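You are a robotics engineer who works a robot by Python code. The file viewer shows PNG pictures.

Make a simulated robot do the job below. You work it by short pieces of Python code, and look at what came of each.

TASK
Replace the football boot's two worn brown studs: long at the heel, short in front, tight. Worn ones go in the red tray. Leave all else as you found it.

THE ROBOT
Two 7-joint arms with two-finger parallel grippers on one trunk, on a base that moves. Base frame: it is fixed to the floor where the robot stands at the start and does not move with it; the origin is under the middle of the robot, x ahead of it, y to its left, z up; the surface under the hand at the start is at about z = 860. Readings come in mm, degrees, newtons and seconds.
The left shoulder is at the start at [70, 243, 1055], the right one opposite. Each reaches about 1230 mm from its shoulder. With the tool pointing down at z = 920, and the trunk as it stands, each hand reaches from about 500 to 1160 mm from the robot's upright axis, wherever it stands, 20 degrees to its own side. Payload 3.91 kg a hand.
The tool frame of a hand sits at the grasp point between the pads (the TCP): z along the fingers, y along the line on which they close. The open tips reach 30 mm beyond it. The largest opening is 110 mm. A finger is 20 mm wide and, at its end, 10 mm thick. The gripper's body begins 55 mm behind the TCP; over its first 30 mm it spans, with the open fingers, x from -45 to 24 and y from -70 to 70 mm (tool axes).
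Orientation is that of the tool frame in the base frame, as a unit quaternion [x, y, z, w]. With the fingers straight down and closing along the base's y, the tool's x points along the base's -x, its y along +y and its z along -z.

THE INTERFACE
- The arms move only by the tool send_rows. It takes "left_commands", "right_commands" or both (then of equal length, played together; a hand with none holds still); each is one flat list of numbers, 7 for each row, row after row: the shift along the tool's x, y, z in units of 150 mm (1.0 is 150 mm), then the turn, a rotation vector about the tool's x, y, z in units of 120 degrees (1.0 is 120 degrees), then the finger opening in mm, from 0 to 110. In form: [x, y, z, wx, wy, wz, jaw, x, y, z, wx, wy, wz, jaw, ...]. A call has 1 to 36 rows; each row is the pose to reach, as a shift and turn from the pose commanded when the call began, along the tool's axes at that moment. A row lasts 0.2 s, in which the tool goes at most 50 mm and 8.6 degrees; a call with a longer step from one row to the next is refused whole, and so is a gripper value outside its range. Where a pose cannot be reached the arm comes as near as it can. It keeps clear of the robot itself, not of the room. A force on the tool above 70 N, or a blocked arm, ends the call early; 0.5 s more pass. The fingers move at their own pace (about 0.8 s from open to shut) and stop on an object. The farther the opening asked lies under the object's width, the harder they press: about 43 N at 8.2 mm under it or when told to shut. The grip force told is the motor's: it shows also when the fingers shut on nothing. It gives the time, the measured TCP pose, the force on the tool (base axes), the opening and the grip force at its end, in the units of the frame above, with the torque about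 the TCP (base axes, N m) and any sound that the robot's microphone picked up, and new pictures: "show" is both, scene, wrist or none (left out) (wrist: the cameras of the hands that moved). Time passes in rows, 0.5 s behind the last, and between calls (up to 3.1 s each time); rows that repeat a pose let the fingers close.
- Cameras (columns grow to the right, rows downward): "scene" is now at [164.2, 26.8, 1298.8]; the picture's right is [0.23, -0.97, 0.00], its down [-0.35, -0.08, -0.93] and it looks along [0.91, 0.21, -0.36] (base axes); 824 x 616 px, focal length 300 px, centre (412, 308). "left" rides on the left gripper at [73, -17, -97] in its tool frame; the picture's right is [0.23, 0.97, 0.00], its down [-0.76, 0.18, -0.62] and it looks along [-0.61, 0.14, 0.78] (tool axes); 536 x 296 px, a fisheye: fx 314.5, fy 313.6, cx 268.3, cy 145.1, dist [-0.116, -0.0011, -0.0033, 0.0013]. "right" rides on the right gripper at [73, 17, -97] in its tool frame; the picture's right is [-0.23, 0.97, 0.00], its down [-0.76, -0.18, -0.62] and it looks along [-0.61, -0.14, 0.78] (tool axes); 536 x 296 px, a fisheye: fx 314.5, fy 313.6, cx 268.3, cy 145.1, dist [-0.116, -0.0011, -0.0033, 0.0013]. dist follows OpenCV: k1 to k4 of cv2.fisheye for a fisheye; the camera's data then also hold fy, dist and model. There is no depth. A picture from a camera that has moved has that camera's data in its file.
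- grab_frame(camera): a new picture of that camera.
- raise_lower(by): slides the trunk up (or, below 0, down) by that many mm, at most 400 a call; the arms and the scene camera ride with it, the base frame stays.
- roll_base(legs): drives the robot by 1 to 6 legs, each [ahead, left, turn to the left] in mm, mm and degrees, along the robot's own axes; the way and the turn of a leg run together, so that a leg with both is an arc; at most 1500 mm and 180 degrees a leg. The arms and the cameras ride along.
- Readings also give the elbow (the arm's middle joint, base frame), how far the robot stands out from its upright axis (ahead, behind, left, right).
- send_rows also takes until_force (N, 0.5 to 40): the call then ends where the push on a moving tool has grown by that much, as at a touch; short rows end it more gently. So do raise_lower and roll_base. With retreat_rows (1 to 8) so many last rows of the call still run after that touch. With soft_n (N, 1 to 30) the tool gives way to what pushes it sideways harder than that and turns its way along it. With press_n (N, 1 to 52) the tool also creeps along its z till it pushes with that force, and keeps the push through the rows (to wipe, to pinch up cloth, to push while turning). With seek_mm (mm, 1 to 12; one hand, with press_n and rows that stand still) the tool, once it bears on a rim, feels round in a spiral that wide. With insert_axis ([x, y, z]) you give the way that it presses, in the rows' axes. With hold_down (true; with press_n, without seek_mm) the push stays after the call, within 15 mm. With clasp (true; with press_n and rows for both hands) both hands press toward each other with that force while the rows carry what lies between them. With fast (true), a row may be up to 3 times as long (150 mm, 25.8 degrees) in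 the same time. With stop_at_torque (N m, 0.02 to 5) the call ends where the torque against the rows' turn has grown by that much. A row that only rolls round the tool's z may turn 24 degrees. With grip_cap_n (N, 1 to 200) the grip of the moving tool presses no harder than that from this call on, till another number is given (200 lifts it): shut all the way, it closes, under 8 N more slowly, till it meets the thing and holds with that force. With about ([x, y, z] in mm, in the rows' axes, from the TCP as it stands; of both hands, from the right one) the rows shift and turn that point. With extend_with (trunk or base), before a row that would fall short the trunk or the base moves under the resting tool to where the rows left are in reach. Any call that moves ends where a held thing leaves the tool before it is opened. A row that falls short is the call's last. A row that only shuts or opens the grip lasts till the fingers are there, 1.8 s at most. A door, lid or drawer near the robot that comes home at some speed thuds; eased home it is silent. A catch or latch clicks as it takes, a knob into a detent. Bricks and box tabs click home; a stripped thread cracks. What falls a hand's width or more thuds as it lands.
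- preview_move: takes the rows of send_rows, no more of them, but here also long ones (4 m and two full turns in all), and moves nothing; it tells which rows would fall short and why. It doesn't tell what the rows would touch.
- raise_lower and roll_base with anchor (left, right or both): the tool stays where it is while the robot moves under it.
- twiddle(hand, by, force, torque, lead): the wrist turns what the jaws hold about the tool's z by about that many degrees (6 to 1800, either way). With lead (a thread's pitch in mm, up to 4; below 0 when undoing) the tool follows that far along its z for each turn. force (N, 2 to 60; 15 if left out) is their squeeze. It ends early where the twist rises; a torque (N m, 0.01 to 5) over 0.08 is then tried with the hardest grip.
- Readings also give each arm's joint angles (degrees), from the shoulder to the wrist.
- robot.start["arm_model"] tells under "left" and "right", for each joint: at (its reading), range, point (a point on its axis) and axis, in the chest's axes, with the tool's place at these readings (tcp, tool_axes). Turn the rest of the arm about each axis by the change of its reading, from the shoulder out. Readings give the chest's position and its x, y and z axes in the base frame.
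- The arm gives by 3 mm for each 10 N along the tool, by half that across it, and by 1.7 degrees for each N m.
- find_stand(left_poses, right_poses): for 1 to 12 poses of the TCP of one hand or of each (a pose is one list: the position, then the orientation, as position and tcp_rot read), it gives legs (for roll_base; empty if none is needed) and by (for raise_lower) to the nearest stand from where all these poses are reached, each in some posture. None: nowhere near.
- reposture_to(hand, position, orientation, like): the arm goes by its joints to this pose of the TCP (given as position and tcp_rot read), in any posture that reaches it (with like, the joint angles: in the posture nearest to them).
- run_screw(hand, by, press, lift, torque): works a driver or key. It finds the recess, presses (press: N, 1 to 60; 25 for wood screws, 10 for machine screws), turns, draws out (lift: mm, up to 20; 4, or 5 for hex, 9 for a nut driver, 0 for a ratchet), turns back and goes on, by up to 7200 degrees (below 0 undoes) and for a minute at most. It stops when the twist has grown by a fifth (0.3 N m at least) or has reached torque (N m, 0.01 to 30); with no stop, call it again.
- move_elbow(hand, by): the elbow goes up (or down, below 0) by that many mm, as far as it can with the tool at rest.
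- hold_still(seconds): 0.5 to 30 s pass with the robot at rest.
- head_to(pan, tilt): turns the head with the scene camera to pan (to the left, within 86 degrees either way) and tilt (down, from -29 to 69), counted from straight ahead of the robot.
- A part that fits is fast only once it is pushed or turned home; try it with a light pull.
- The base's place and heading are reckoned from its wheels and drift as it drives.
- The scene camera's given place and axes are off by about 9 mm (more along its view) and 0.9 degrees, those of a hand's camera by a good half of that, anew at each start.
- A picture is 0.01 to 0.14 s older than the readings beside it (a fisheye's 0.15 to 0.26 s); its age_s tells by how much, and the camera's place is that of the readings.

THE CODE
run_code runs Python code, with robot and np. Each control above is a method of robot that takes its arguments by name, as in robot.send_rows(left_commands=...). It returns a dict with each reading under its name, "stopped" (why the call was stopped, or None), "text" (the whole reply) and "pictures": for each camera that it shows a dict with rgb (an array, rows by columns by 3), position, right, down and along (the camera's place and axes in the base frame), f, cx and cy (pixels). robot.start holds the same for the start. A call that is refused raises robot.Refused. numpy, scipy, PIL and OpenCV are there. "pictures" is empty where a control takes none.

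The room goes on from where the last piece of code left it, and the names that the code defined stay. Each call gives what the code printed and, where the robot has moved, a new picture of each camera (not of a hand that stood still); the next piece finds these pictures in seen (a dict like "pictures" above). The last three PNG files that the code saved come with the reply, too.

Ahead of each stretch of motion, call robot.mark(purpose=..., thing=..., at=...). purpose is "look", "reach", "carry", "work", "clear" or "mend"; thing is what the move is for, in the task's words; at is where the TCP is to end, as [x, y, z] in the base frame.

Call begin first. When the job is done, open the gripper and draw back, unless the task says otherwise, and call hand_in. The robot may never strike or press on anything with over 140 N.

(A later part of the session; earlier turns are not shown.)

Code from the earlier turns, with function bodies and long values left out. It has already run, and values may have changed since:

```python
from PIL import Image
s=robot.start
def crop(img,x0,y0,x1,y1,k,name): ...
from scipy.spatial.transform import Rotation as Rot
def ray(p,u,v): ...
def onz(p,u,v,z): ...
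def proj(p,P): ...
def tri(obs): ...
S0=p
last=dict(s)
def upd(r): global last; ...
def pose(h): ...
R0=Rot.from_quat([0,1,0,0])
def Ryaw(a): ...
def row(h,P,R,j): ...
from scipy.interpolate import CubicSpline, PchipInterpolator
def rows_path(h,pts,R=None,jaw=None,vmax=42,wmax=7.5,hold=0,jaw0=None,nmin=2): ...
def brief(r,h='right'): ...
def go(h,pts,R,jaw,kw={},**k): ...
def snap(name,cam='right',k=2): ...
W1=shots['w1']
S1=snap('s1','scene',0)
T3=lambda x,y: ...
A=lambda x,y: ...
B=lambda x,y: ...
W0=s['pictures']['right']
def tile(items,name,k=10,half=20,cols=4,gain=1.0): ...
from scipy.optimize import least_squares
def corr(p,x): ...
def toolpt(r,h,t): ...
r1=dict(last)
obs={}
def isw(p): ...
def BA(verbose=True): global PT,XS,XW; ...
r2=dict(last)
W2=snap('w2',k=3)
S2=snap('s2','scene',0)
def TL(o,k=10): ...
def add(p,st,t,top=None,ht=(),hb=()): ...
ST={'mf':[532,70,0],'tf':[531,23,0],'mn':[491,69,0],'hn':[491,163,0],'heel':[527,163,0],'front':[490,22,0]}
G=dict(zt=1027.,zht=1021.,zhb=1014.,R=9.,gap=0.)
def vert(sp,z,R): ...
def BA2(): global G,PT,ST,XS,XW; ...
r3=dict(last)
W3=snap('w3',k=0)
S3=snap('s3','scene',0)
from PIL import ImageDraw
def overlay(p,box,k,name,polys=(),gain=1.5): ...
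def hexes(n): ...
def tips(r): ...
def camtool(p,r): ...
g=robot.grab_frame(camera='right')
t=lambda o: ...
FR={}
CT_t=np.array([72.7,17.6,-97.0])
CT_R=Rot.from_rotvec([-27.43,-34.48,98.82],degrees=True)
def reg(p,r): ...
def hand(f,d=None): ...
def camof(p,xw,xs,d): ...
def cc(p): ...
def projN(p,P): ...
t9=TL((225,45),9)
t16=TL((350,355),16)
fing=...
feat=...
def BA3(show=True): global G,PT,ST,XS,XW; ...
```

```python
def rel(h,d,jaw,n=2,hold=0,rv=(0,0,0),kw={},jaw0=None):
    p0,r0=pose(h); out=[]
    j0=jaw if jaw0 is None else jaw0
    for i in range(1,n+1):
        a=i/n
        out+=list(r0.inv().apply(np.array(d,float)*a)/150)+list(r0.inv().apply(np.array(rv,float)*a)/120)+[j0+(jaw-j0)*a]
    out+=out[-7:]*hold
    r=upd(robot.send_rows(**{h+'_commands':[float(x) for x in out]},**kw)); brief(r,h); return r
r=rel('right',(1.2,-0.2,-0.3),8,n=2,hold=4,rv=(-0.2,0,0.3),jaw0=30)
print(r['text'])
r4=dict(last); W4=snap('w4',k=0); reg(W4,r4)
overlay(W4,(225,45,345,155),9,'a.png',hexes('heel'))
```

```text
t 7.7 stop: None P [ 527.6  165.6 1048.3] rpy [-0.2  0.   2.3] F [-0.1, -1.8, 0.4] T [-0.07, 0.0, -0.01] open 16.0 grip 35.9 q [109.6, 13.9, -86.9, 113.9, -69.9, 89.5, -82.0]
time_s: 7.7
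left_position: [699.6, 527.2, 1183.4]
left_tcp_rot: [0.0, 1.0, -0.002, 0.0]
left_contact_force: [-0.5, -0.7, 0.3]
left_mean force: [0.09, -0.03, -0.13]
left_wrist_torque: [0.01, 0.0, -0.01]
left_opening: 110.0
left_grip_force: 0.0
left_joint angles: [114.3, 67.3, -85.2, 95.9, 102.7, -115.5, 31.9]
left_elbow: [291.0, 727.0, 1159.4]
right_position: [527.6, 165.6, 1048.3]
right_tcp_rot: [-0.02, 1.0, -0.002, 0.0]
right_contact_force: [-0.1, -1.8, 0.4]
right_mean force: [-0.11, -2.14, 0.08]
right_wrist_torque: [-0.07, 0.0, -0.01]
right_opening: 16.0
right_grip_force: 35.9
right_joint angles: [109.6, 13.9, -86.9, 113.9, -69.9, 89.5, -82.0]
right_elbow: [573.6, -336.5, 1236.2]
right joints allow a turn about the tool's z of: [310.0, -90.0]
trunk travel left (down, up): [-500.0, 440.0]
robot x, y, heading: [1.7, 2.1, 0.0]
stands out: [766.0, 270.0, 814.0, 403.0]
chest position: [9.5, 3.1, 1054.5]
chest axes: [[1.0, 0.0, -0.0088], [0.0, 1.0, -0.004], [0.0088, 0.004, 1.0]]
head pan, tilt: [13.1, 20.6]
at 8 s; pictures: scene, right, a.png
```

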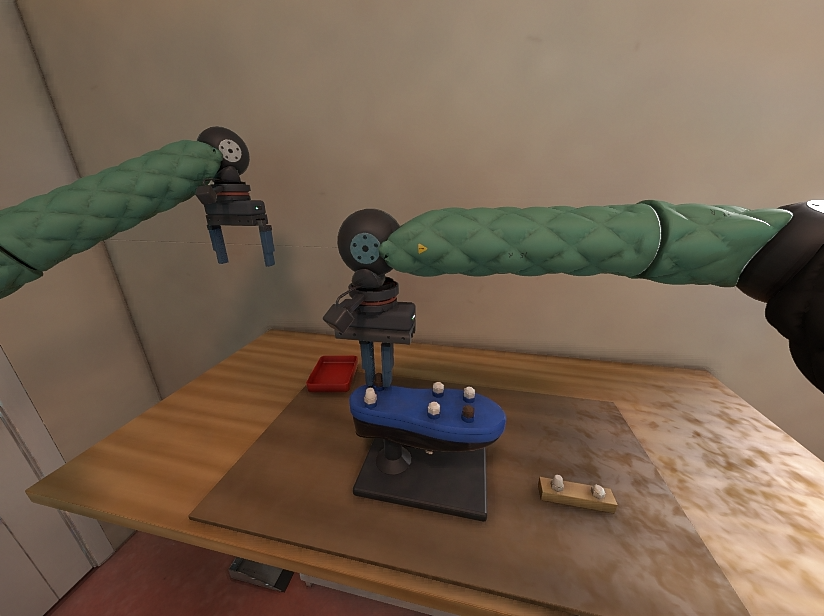

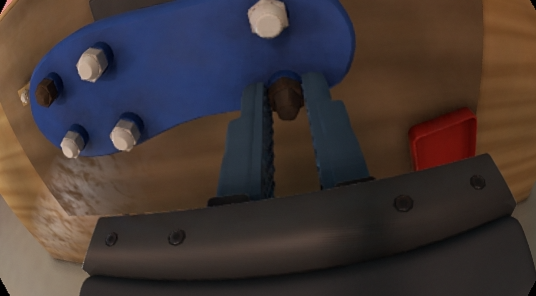

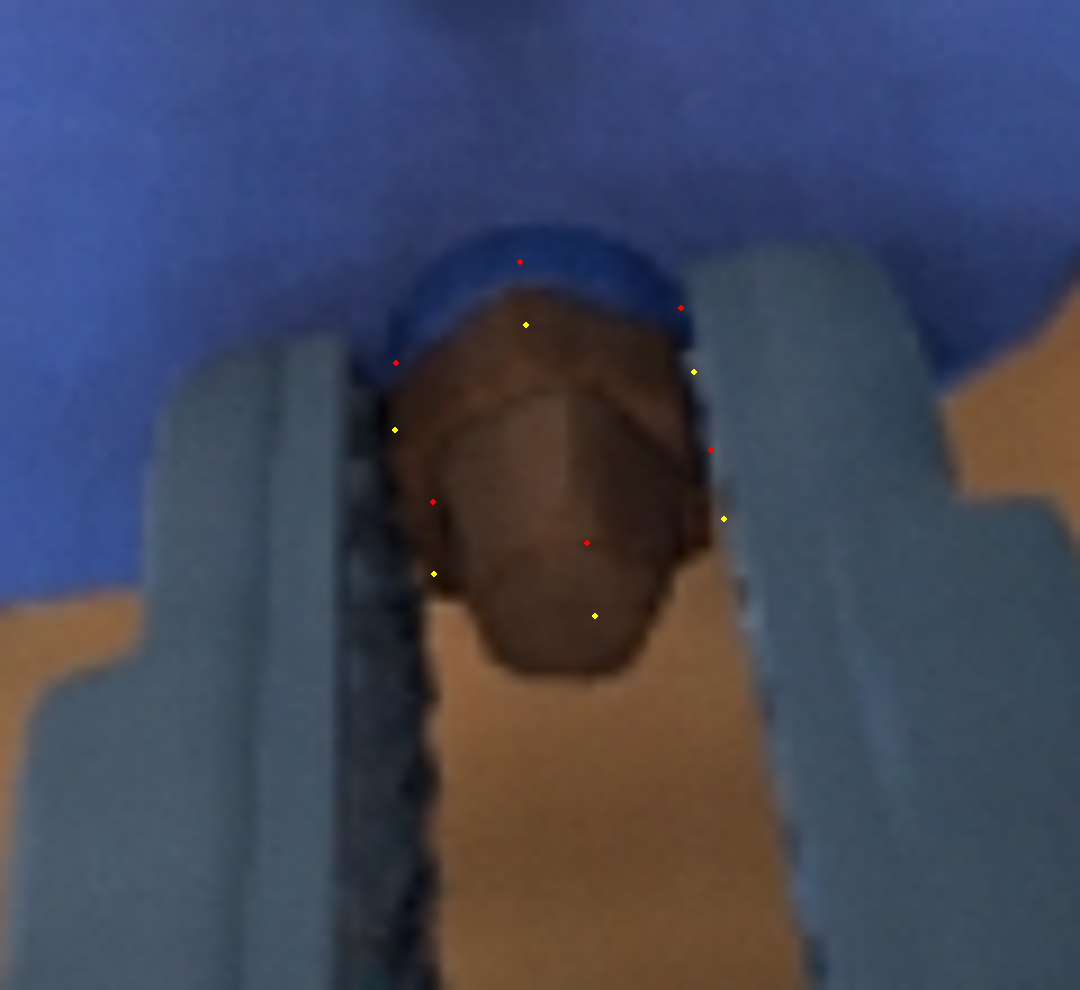

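```python
robot.mark(purpose='work',thing='worn brown heel stud',at=[527,165.5,1052])
r=upd(robot.twiddle(hand='right',by=-360,force=35,torque=1.5,lead=-1.0)); print(r['text'])
r5=dict(last); W5=snap('w5',k=0); reg(W5,r5)
overlay(W5,(225,45,345,155),9,'a.png',hexes('heel'))
S5=snap('s5','scene',0); reg(S5,r5); overlay(S5,(350,355,410,415),16,'b.png',hexes('heel'))
```

```text
time_s: 36.2
left_position: [699.6, 527.3, 1183.3]
left_tcp_rot: [0.0, 1.0, -0.002, 0.0]
left_contact_force: [0.4, -0.2, 0.3]
left_mean force: [0.15, -0.11, -0.04]
left_wrist_torque: [0.0, 0.0, -0.05]
left_opening: 110.0
left_grip_force: 0.0
left_joint angles: [114.3, 67.3, -85.2, 95.9, 102.8, -115.6, 31.9]
left_elbow: [291.0, 727.0, 1159.4]
right_position: [526.6, 166.1, 1049.4]
right_tcp_rot: [-0.024, 1.0, 0.001, -0.002]
right_contact_force: [0.7, 0.1, 0.1]
right_mean force: [0.68, -0.2, 0.56]
right_wrist_torque: [0.02, -0.02, 0.0]
right_opening: 26.2
right_grip_force: 0.0
right_joint angles: [99.3, 12.6, -77.0, 113.9, -75.8, 99.5, -79.2]
right_elbow: [595.9, -325.3, 1148.5]
trunk travel left (down, up): [-500.0, 440.0]
robot x, y, heading: [1.7, 2.1, 0.0]
stands out: [766.0, 270.0, 815.0, 400.0]
chest position: [9.6, 3.4, 1054.5]
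chest axes: [[1.0, 0.0, -0.009], [0.0, 1.0, -0.0043], [0.009, 0.0043, 1.0]]
head pan, tilt: [13.1, 20.6]
fingers rolled: -360.0
strokes: 3
at 36 s; pictures: scene, right, a.png, b.png
```

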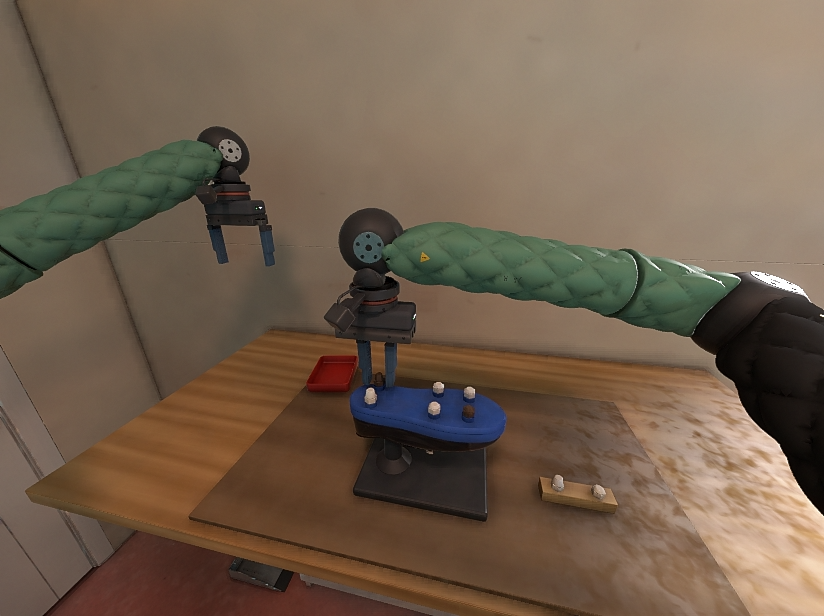

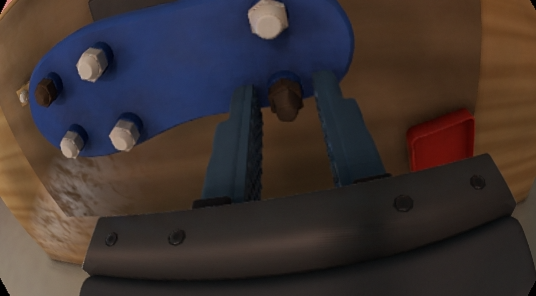

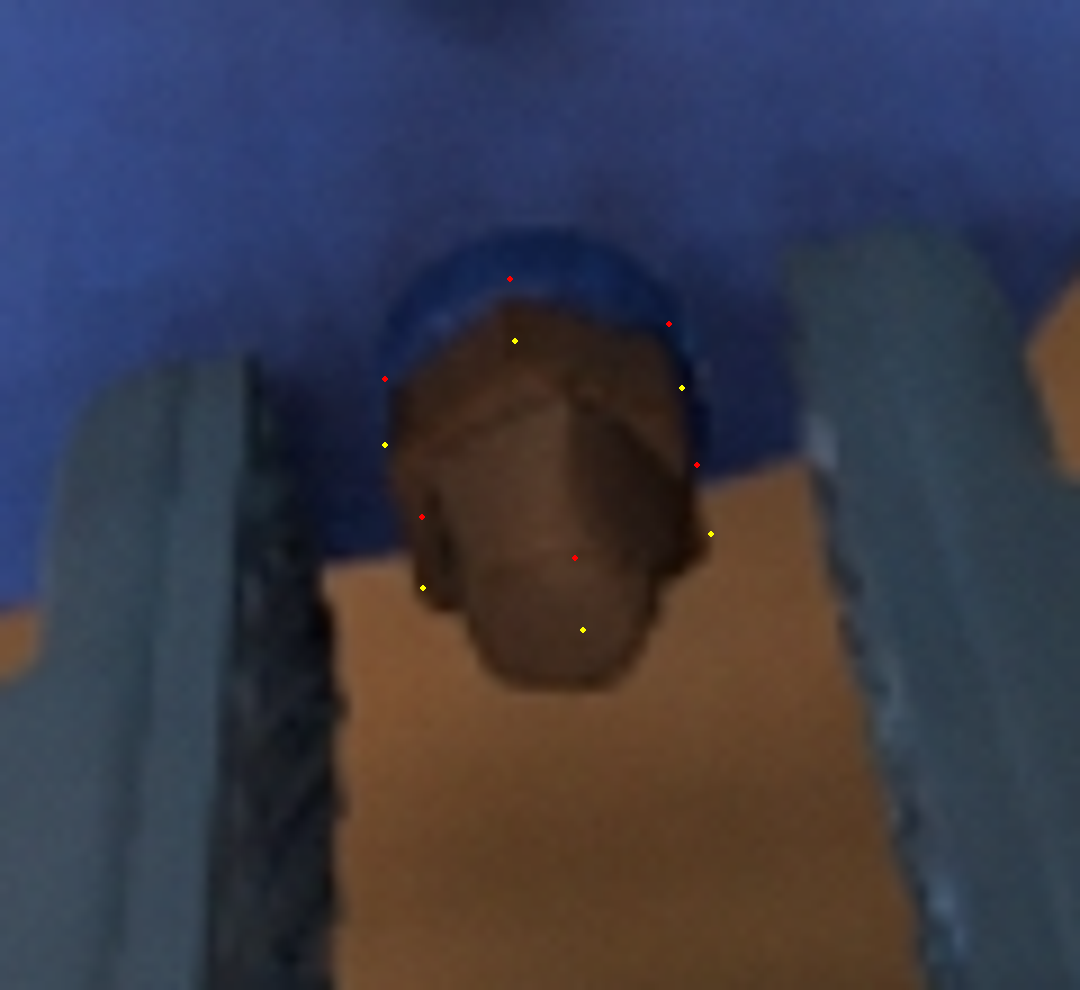

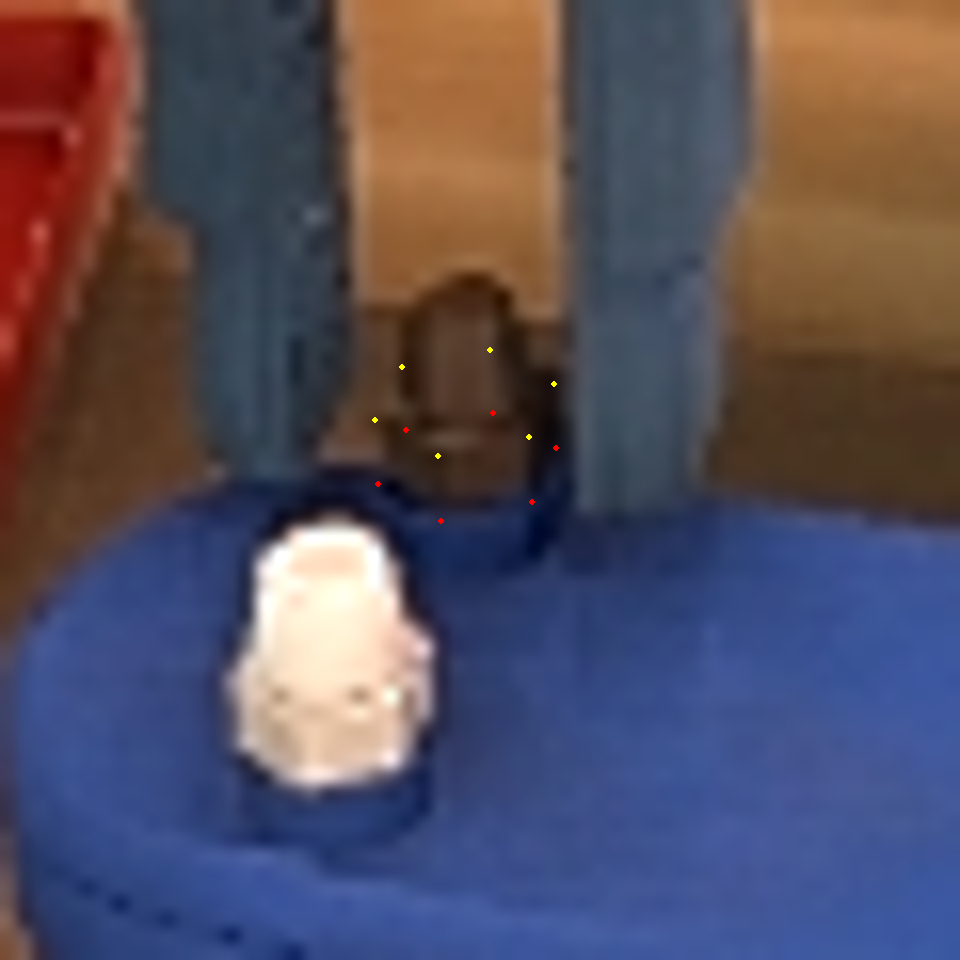

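```python
r=upd(robot.twiddle(hand='right',by=-1800,force=20,torque=1.5,lead=-1.0)); print(r['text'])
r6=dict(last); W6=snap('w6',k=0); reg(W6,r6)
overlay(W6,(225,45,345,155),9,'a.png',[])
S6=snap('s6','scene',0); reg(S6,r6); overlay(S6,(350,355,410,415),16,'b.png',hexes('heel'))
```

```text
time_s: 102.0
left_position: [699.5, 527.2, 1183.4]
left_tcp_rot: [0.0, 1.0, -0.002, 0.0]
left_contact_force: [0.1, -0.1, 0.2]
left_mean force: [-0.1, -0.12, -0.16]
left_wrist_torque: [-0.04, -0.04, -0.02]
left_opening: 110.0
left_grip_force: 0.2
left_joint angles: [113.5, 67.6, -84.9, 96.4, 102.5, -115.2, 32.0]
left_elbow: [287.6, 727.5, 1161.0]
right_position: [526.8, 164.6, 1051.4]
right_tcp_rot: [-0.598, 0.802, -0.002, -0.005]
right_contact_force: [0.2, 0.0, -1.1]
right_mean force: [0.33, 0.04, -0.37]
right_wrist_torque: [0.0, -0.01, -0.02]
right_opening: 27.5
right_grip_force: 0.0
right_joint angles: [91.0, 10.1, -69.7, 114.0, -80.7, 108.6, -147.8]
right_elbow: [606.1, -302.4, 1084.6]
trunk travel left (down, up): [-509.0, 431.0]
robot x, y, heading: [1.7, 2.1, 0.0]
stands out: [765.0, 270.0, 816.0, 384.0]
chest position: [9.5, 4.6, 1062.3]
chest axes: [[1.0, -0.0001, -0.009], [0.0, 1.0, -0.0044], [0.009, 0.0044, 0.9999]]
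head pan, tilt: [13.1, 20.6]
fingers rolled: -970.0
strokes: 6
at 102 s; pictures: scene, right, a.png, b.png
```

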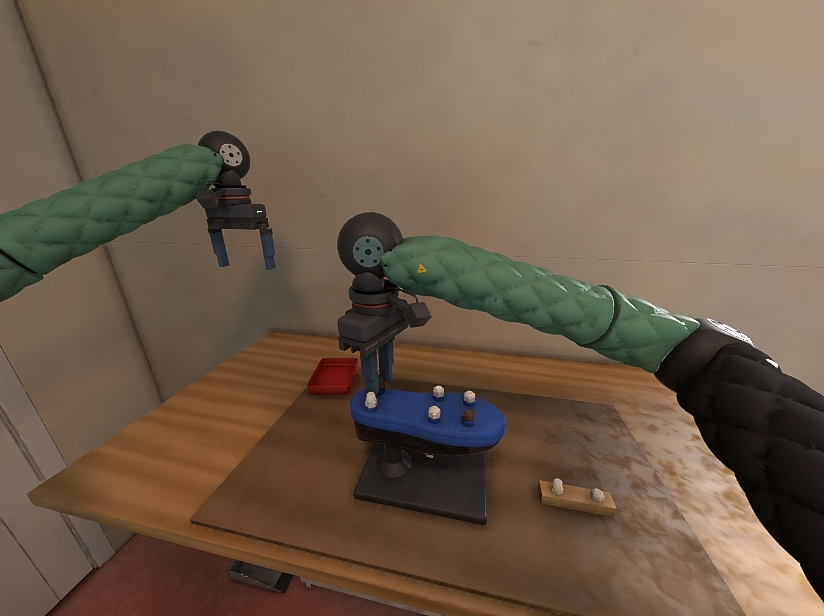

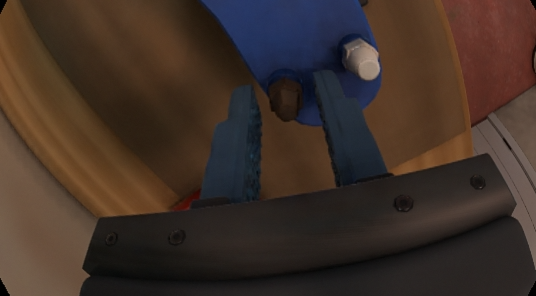

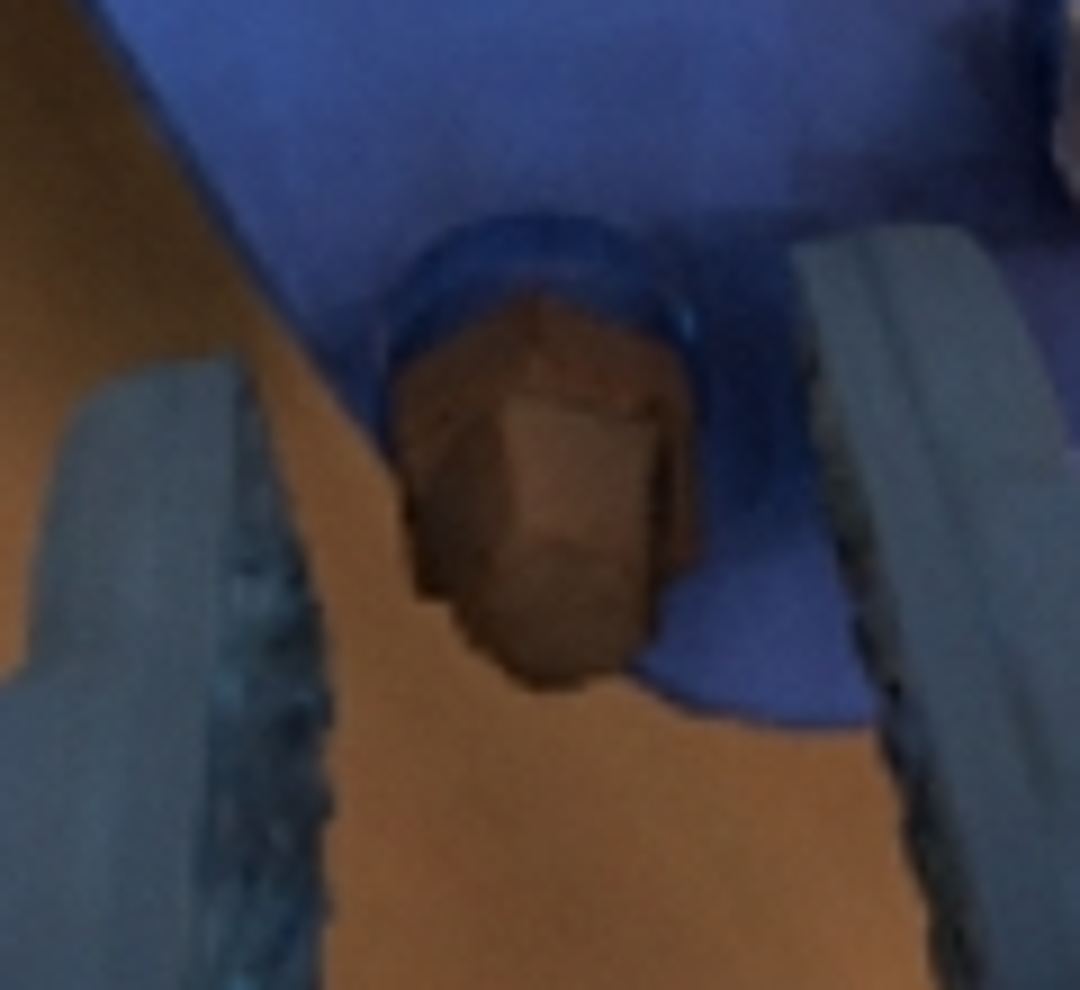

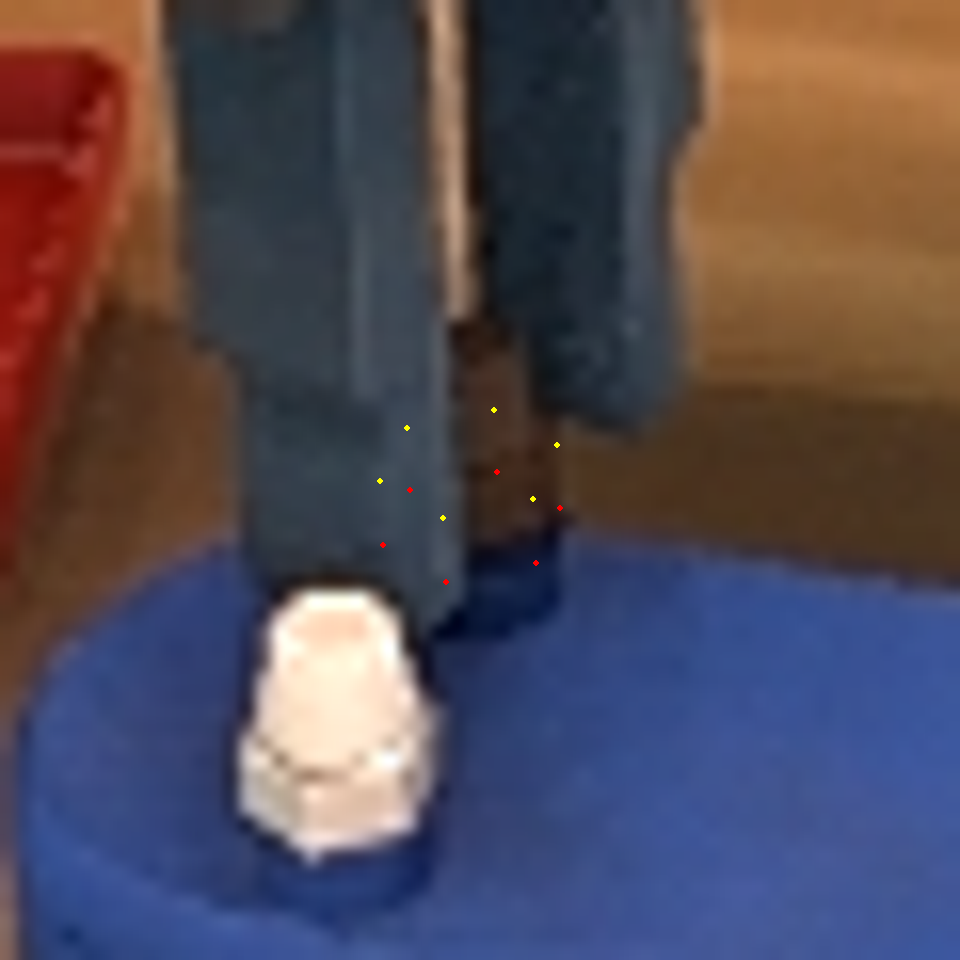

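```python
r=upd(robot.twiddle(hand='right',by=-1080,force=20,torque=1.5,lead=-1.0)); print(r['stopped']); print('\n'.join(l for l in r['text'].split('\n') if not l.startswith('left')))
r7=dict(last); W7=snap('w7',k=0); reg(W7,r7)
overlay(W7,(225,45,345,155),9,'a.png',[])
S7=snap('s7','scene',0); reg(S7,r7); overlay(S7,(350,355,410,415),16,'b.png',hexes('heel'))
```

```text
it has come off its thread and is still held
time_s: 143.1
right_position: [526.7, 165.5, 1056.5]
right_tcp_rot: [-0.6, 0.8, -0.001, -0.006]
right_contact_force: [-0.2, 0.7, 0.1]
right_wrist_torque: [-0.03, 0.01, 0.0]
right_opening: 16.3
right_grip_force: 20.8
right_joint angles: [97.5, 12.0, -75.4, 113.7, -76.4, 101.8, -149.8]
right_elbow: [599.8, -319.9, 1143.7]
trunk travel left (down, up): [-508.0, 432.0]
robot x, y, heading: [1.7, 2.1, 0.0]
stands out: [765.0, 270.0, 817.0, 396.0]
chest position: [10.3, 4.2, 1065.3]
chest axes: [[1.0, -0.0001, -0.0089], [0.0, 1.0, -0.0044], [0.0089, 0.0044, 1.0]]
head pan, tilt: [13.1, 20.6]
fingers rolled: -540.0
strokes: 4
stopped: it has come off its thread and is still held
at 143 s; pictures: scene, right, a.png, b.png
```

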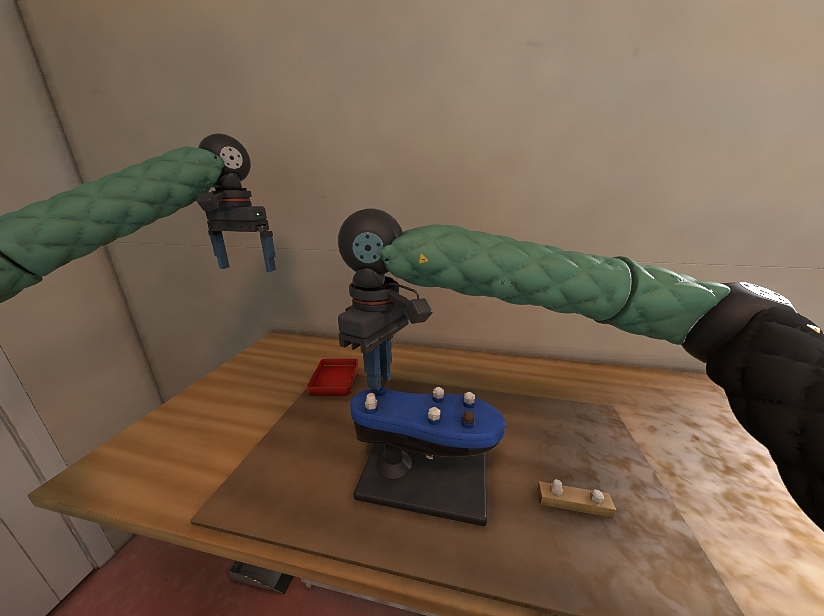

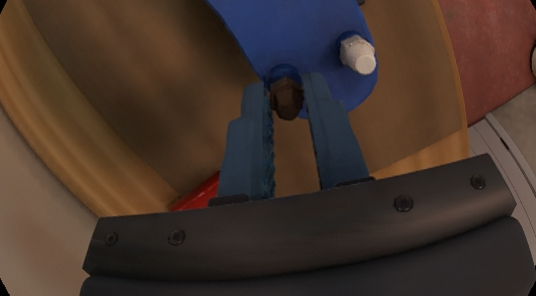

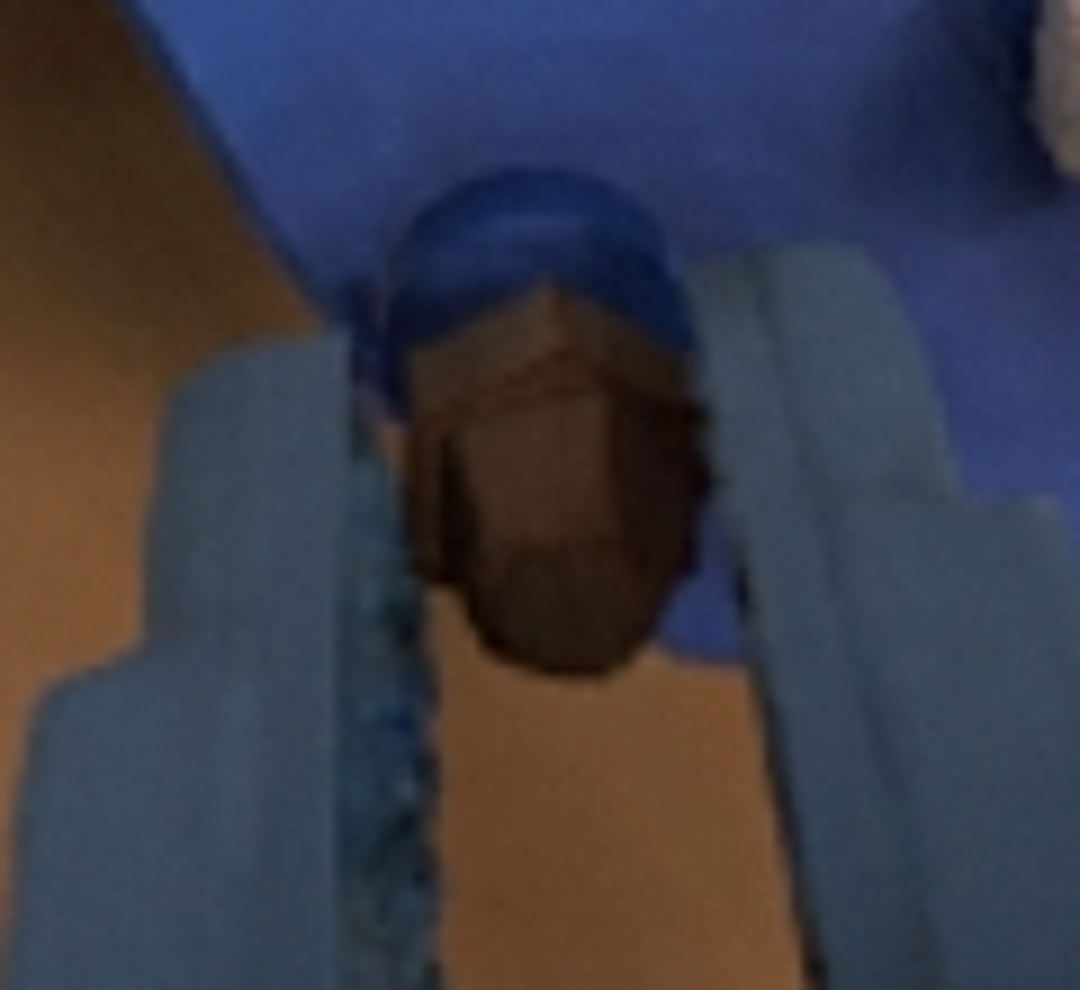

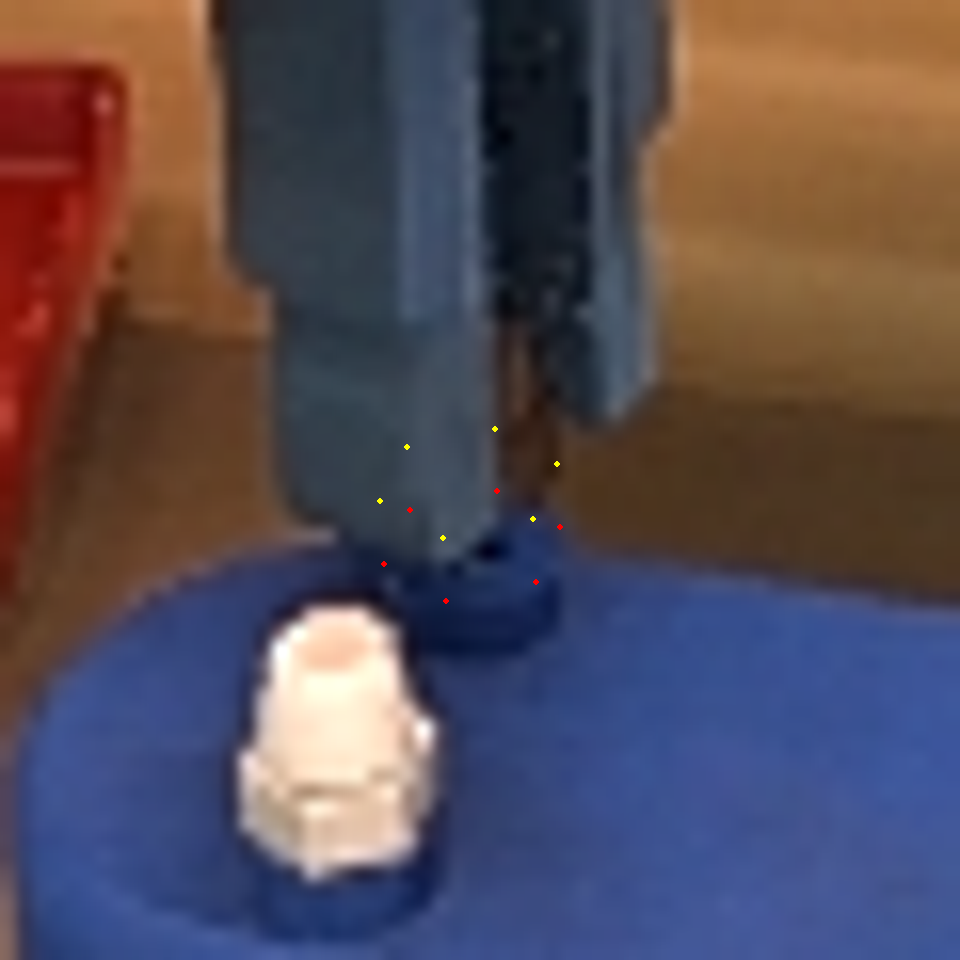

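```python
def rows_multi(h,segs,jaw,vmax=42,wmax=7.5):
    """segs: dense list of (P,yaw) -> rows; speed-limited by arc length"""
    p0,r0=pose(h); out=[]
    for P,R,j in segs:
        out+=list(r0.inv().apply(np.array(P)-p0)/150)+list((r0.inv()*R).as_rotvec(degrees=True)/120)+[j]
    return [float(x) for x in out]
def yaw_of(h='right'): return (pose(h)[1]*R0.inv()).as_euler('xyz',degrees=True)[2]
def smooth(a): return 0.5*a+0.5*(0.5-0.5*np.cos(np.pi*a))
def arc(pts,y0,y1,j0,j1=None,vmax=42,wmax=7.8):
    j1=j0 if j1 is None else j1
    P=np.array(pts,float); seg=np.linalg.norm(np.diff(P,axis=0),axis=1); t=np.r_[0,np.cumsum(seg)]/seg.sum()
    dense=PchipInterpolator(t,P)(np.linspace(0,1,400)); L=np.r_[0,np.cumsum(np.linalg.norm(np.diff(dense,axis=0),axis=1)+1e-9)]
    for n in range(2,37):
        e=smooth(np.linspace(0,1,n+1))
        if np.diff(e).max()*L[-1]<=vmax and np.diff(e).max()*abs(y1-y0)<=wmax: break
    return [(np.array([np.interp(a*L[-1],L,dense[:,i]) for i in range(3)]),Ryaw(y0+(y1-y0)*a),j0+(j1-j0)*a) for a in e[1:]]
def play(segs,h='right',**kw):
    r=upd(robot.send_rows(**{h+'_commands':rows_multi(h,segs,None)},**kw)); brief(r,h); print('elbow',last[h+'_elbow'],[l for l in r['text'].split('\n') if 'sound' in l or 'heard' in l]); return r
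P,R=pose('right'); y=yaw_of()
segs=[(P+[0,0,dz],R,10) for dz in (4,11,21)]+arc([P+[0,0,21],P+[12,10,40],(660,290,1060),(728,355,985)],y,15,10)
print(len(segs),robot.preview_move(right_commands=rows_multi('right',segs,None))['text'])
robot.mark(purpose='carry',thing='worn brown heel stud to the red tray',at=[730,357,915])
r=play(segs)
r8=dict(last); W8=snap('w8',k=3); reg(W8,r8)
S8=snap('s8','scene',0); reg(S8,r8); crop(S8['rgb'],290,310,410,430,8,'b.png')
```

```text
13 every row is in reach
t 146.2 stop: None P [727.3 355.3 985.7] rpy [ 0.3  0.2 15.4] F [-0.6, -0.3, -0.1] T [0.0, -0.01, -0.02] open 16.2 grip 26.0 q [100.0, -7.4, -89.1, 72.2, -80.6, 92.1, -115.5]
elbow [592.7, -135.6, 1160.1] []
at 146 s; pictures: scene, right, w8.png, b.png
```

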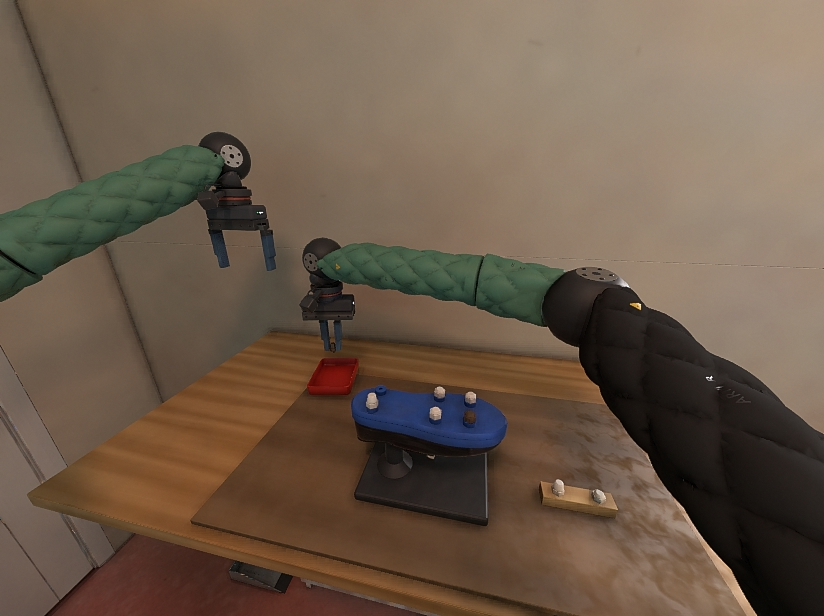

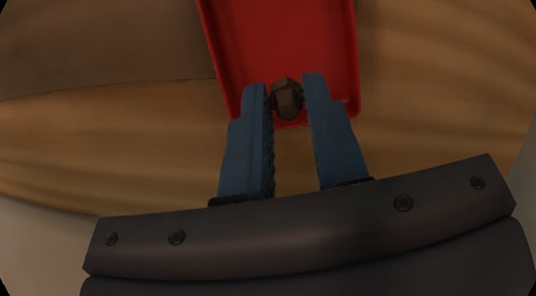

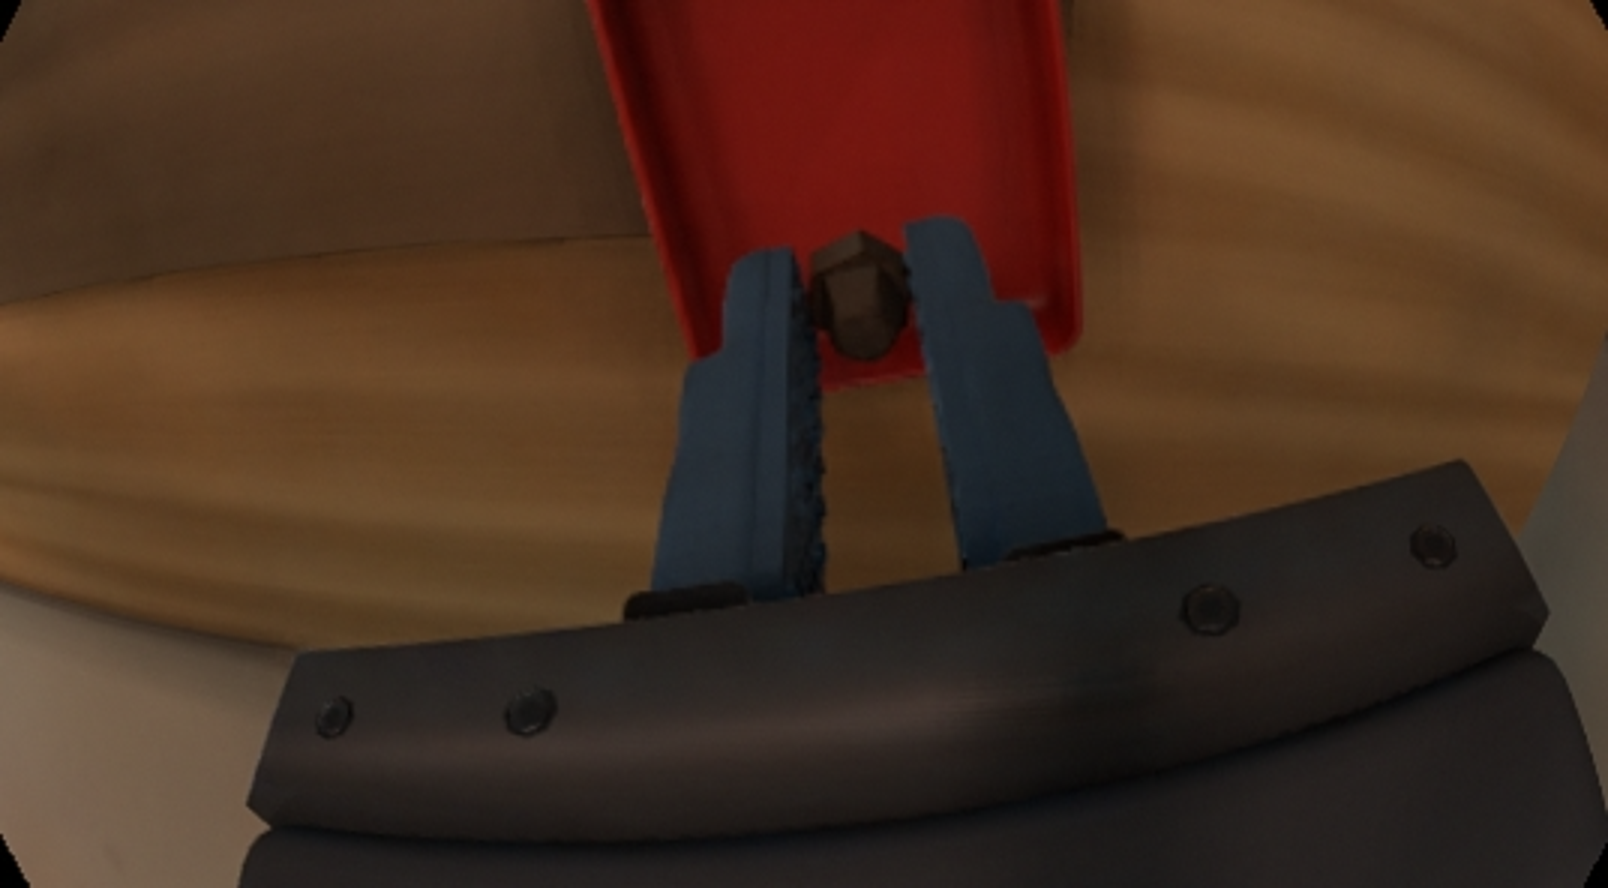

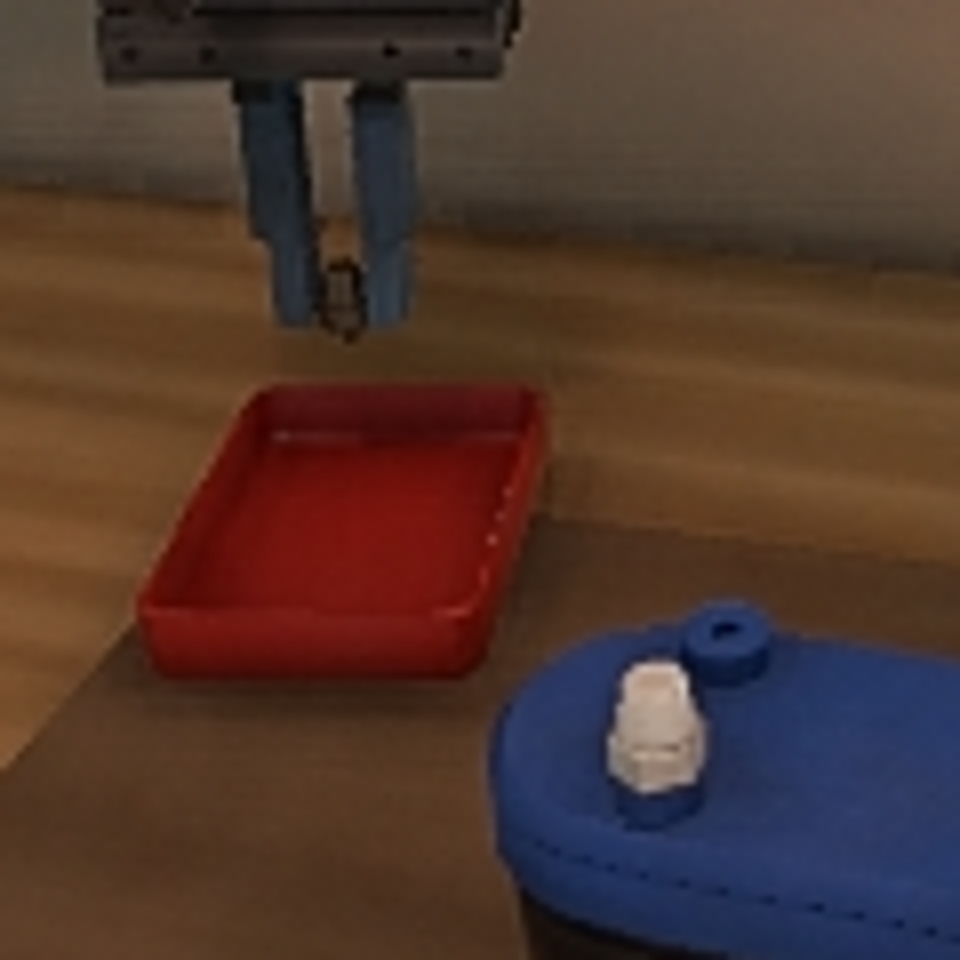

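```python
t8=TL((290,310),8)
for q in [(135,605),(485,612),(262,382),(550,388)]: print(onz(cc(S8),*t8(*q),887))
print(tri([(cc(S8),*t8(262,385)),(cc(W8),*T3(1078,347))]), onz(cc(S8),*t8(160,678),865),onz(cc(S8),*t8(470,678),865))
P,R=pose('right')
play(arc([P,(732,358,930)],15.4,15,10,vmax=25),)
r=play(arc([pose('right')[0],(732,358,908)],15,15,10,vmax=6),until_force=3)
print(r['text'].split('\n')[-3:])
```

```text
[661.  395.8 887. ]
[681.2 295.4 887. ]
[782.5 421.6 887. ]
[801.2 325.1 887. ]
(array([780.3, 420.5, 887.2]), [0.1, 0.1]) [657.6 388.8 865. ] [678.3 300.6 865. ]
t 147.2 stop: None P [732.2 358.7 931.4] rpy [ 0.3 -0.3 14.8] F [-0.3, -0.9, -0.6] T [-0.01, -0.01, 0.01] open 16.2 grip 25.8 q [97.0, -7.6, -91.6, 72.4, -83.3, 89.1, -115.0]
elbow [597.3, -136.0, 1127.0] []
t 148.9 stop: stopped in row 5 (right hand): the force on the tool changed by as much as was asked; the commanded pose now lies on the row's line, as far along as the tool got P [732.9 356.8 912.1] rpy [-0.5 -0.2 14.8] F [0.3, -0.1, -0.3] T [0.01, 0.0, -0.03] open 16.2 grip 25.8 q [96.1, -7.6, -92.5, 72.6, -84.0, 88.5, -114.8]
elbow [599.6, -136.0, 1120.5] []
['chest axes: [[1.0, 0.0, -0.0097], [0.0, 1.0, -0.006], [0.0097, 0.006, 0.9999]]', 'head pan, tilt: [13.1, 20.7]', "stopped in row 5 (right hand): the force on the tool changed by as much as was asked; the commanded pose now lies on the row's line, as far along as the tool got"]
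at 149 s; pictures: scene, right
```

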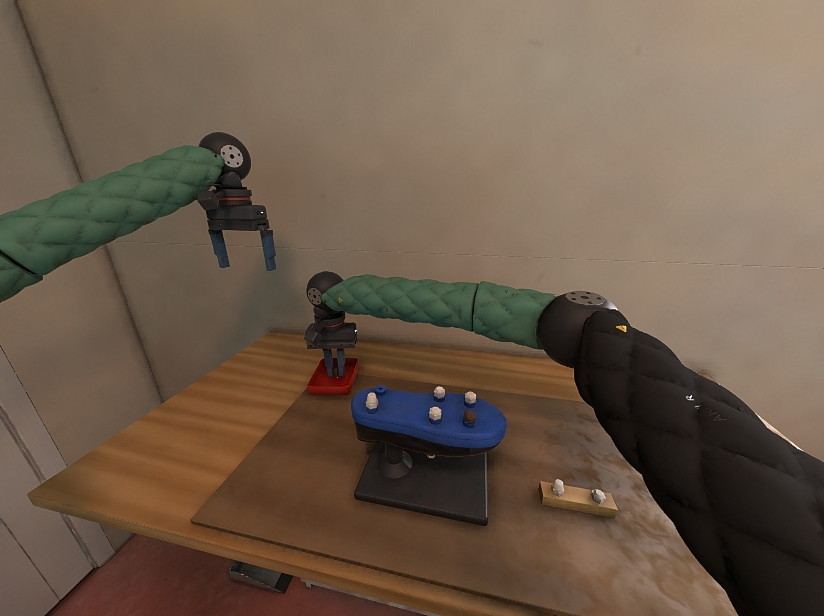

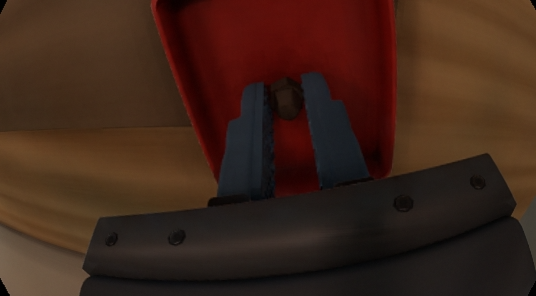

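```python
for p_,uv in [(W1,T3(428,110)),(W1,T3(440,160)),(W1,T3(445,40)),(W2,T3(186,250)),(W2,T3(200,180)),(W2,T3(205,320)),(S0,A(1075,385))]:
    print(onz(cc(p_),*uv,1005))
for q in [B(152,208),B(178,337),B(776,432),B(718,305)]: print('rack',onz(cc(S0),*q,882))
for q in [B(165,400),B(750,500)]: print('rack bottom',onz(cc(S0),*q,865))
for a,b in [(B(152,208),T3(421,114)),(B(178,337),T3(394,61)),(B(776,432),T3(233,151)),(B(718,305),T3(252,194))]:
    print(tri([(cc(S0),*a),(cc(W1),*b)]))
```

```text
[ 503.3  -25.9 1005. ]
[ 518.8  -28.  1005. ]
[ 485.6  -14.  1005. ]
[ 493.1  -17.7 1005. ]
[ 476.2   -0.8 1005. ]
[ 516.   -23.6 1005. ]
[ 506.5  -29.9 1005. ]
rack [528.3 -96.  882. ]
rack [500.6 -96.5 882. ]
rack [ 505.4 -198.3  882. ]
rack [ 530.5 -197.3  882. ]
rack bottom [500.6 -96.7 865. ]
rack bottom [ 504.5 -197.6  865. ]
(array([527.9, -94.3, 880.8]), [2.1, 2.1])
(array([499.1, -95.3, 883. ]), [0.9, 0.9])
(array([ 503.1, -196.5,  883.9]), [0.8, 0.8])
(array([ 528.6, -195.8,  883.4]), [0.7, 0.7])
at 149 s; pictures: none, as the robot has not moved
```

```python
P,R=pose('right'); y=yaw_of()
robot.mark(purpose='clear',thing='worn brown heel stud in the red tray',at=[732,357,960])
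play([(P,R,28),(P,R,30),(P+[0,0,10],R,30),(P+[0,0,30],R,30)])
snap('w9',k=2)
P,R=pose('right'); y=yaw_of()
segs=arc([P,(722,335,1000),(665,70,1040),(545,-112,1020),(513,-117,968)],y,62,30,32)
print(len(segs),robot.preview_move(right_commands=rows_multi('right',segs,None))['text'])
robot.mark(purpose='reach',thing='long new stud',at=[513,-116,915])
r=play(segs)
r10=dict(last); W10=snap('w10',k=3); reg(W10,r10)
S10=snap('s10','scene',0); reg(S10,r10); crop(S10['rgb'],470,390,640,530,6,'b.png')
```

```text
t 150.5 stop: None P [732.5 357.3 941.1] rpy [-0.6 -0.  14.8] F [0.0, -0.2, -0.3] T [-0.03, 0.0, 0.03] open 30.0 grip 0.1 q [97.7, -7.8, -91.2, 72.1, -82.7, 90.2, -115.1]
elbow [596.7, -133.5, 1136.6] []
20 every row is in reach
t 155.0 stop: None P [ 514.7 -117.4  967.9] rpy [ 0.1  0.2 61.8] F [0.3, 0.5, 0.2] T [0.0, 0.01, -0.02] open 30.9 grip 0.0 q [95.7, 47.2, -82.2, 135.5, -78.8, 95.6, -152.9]
elbow [459.6, -612.7, 1107.5] []
at 155 s; pictures: scene, right, w9.png, w10.png, b.png
```

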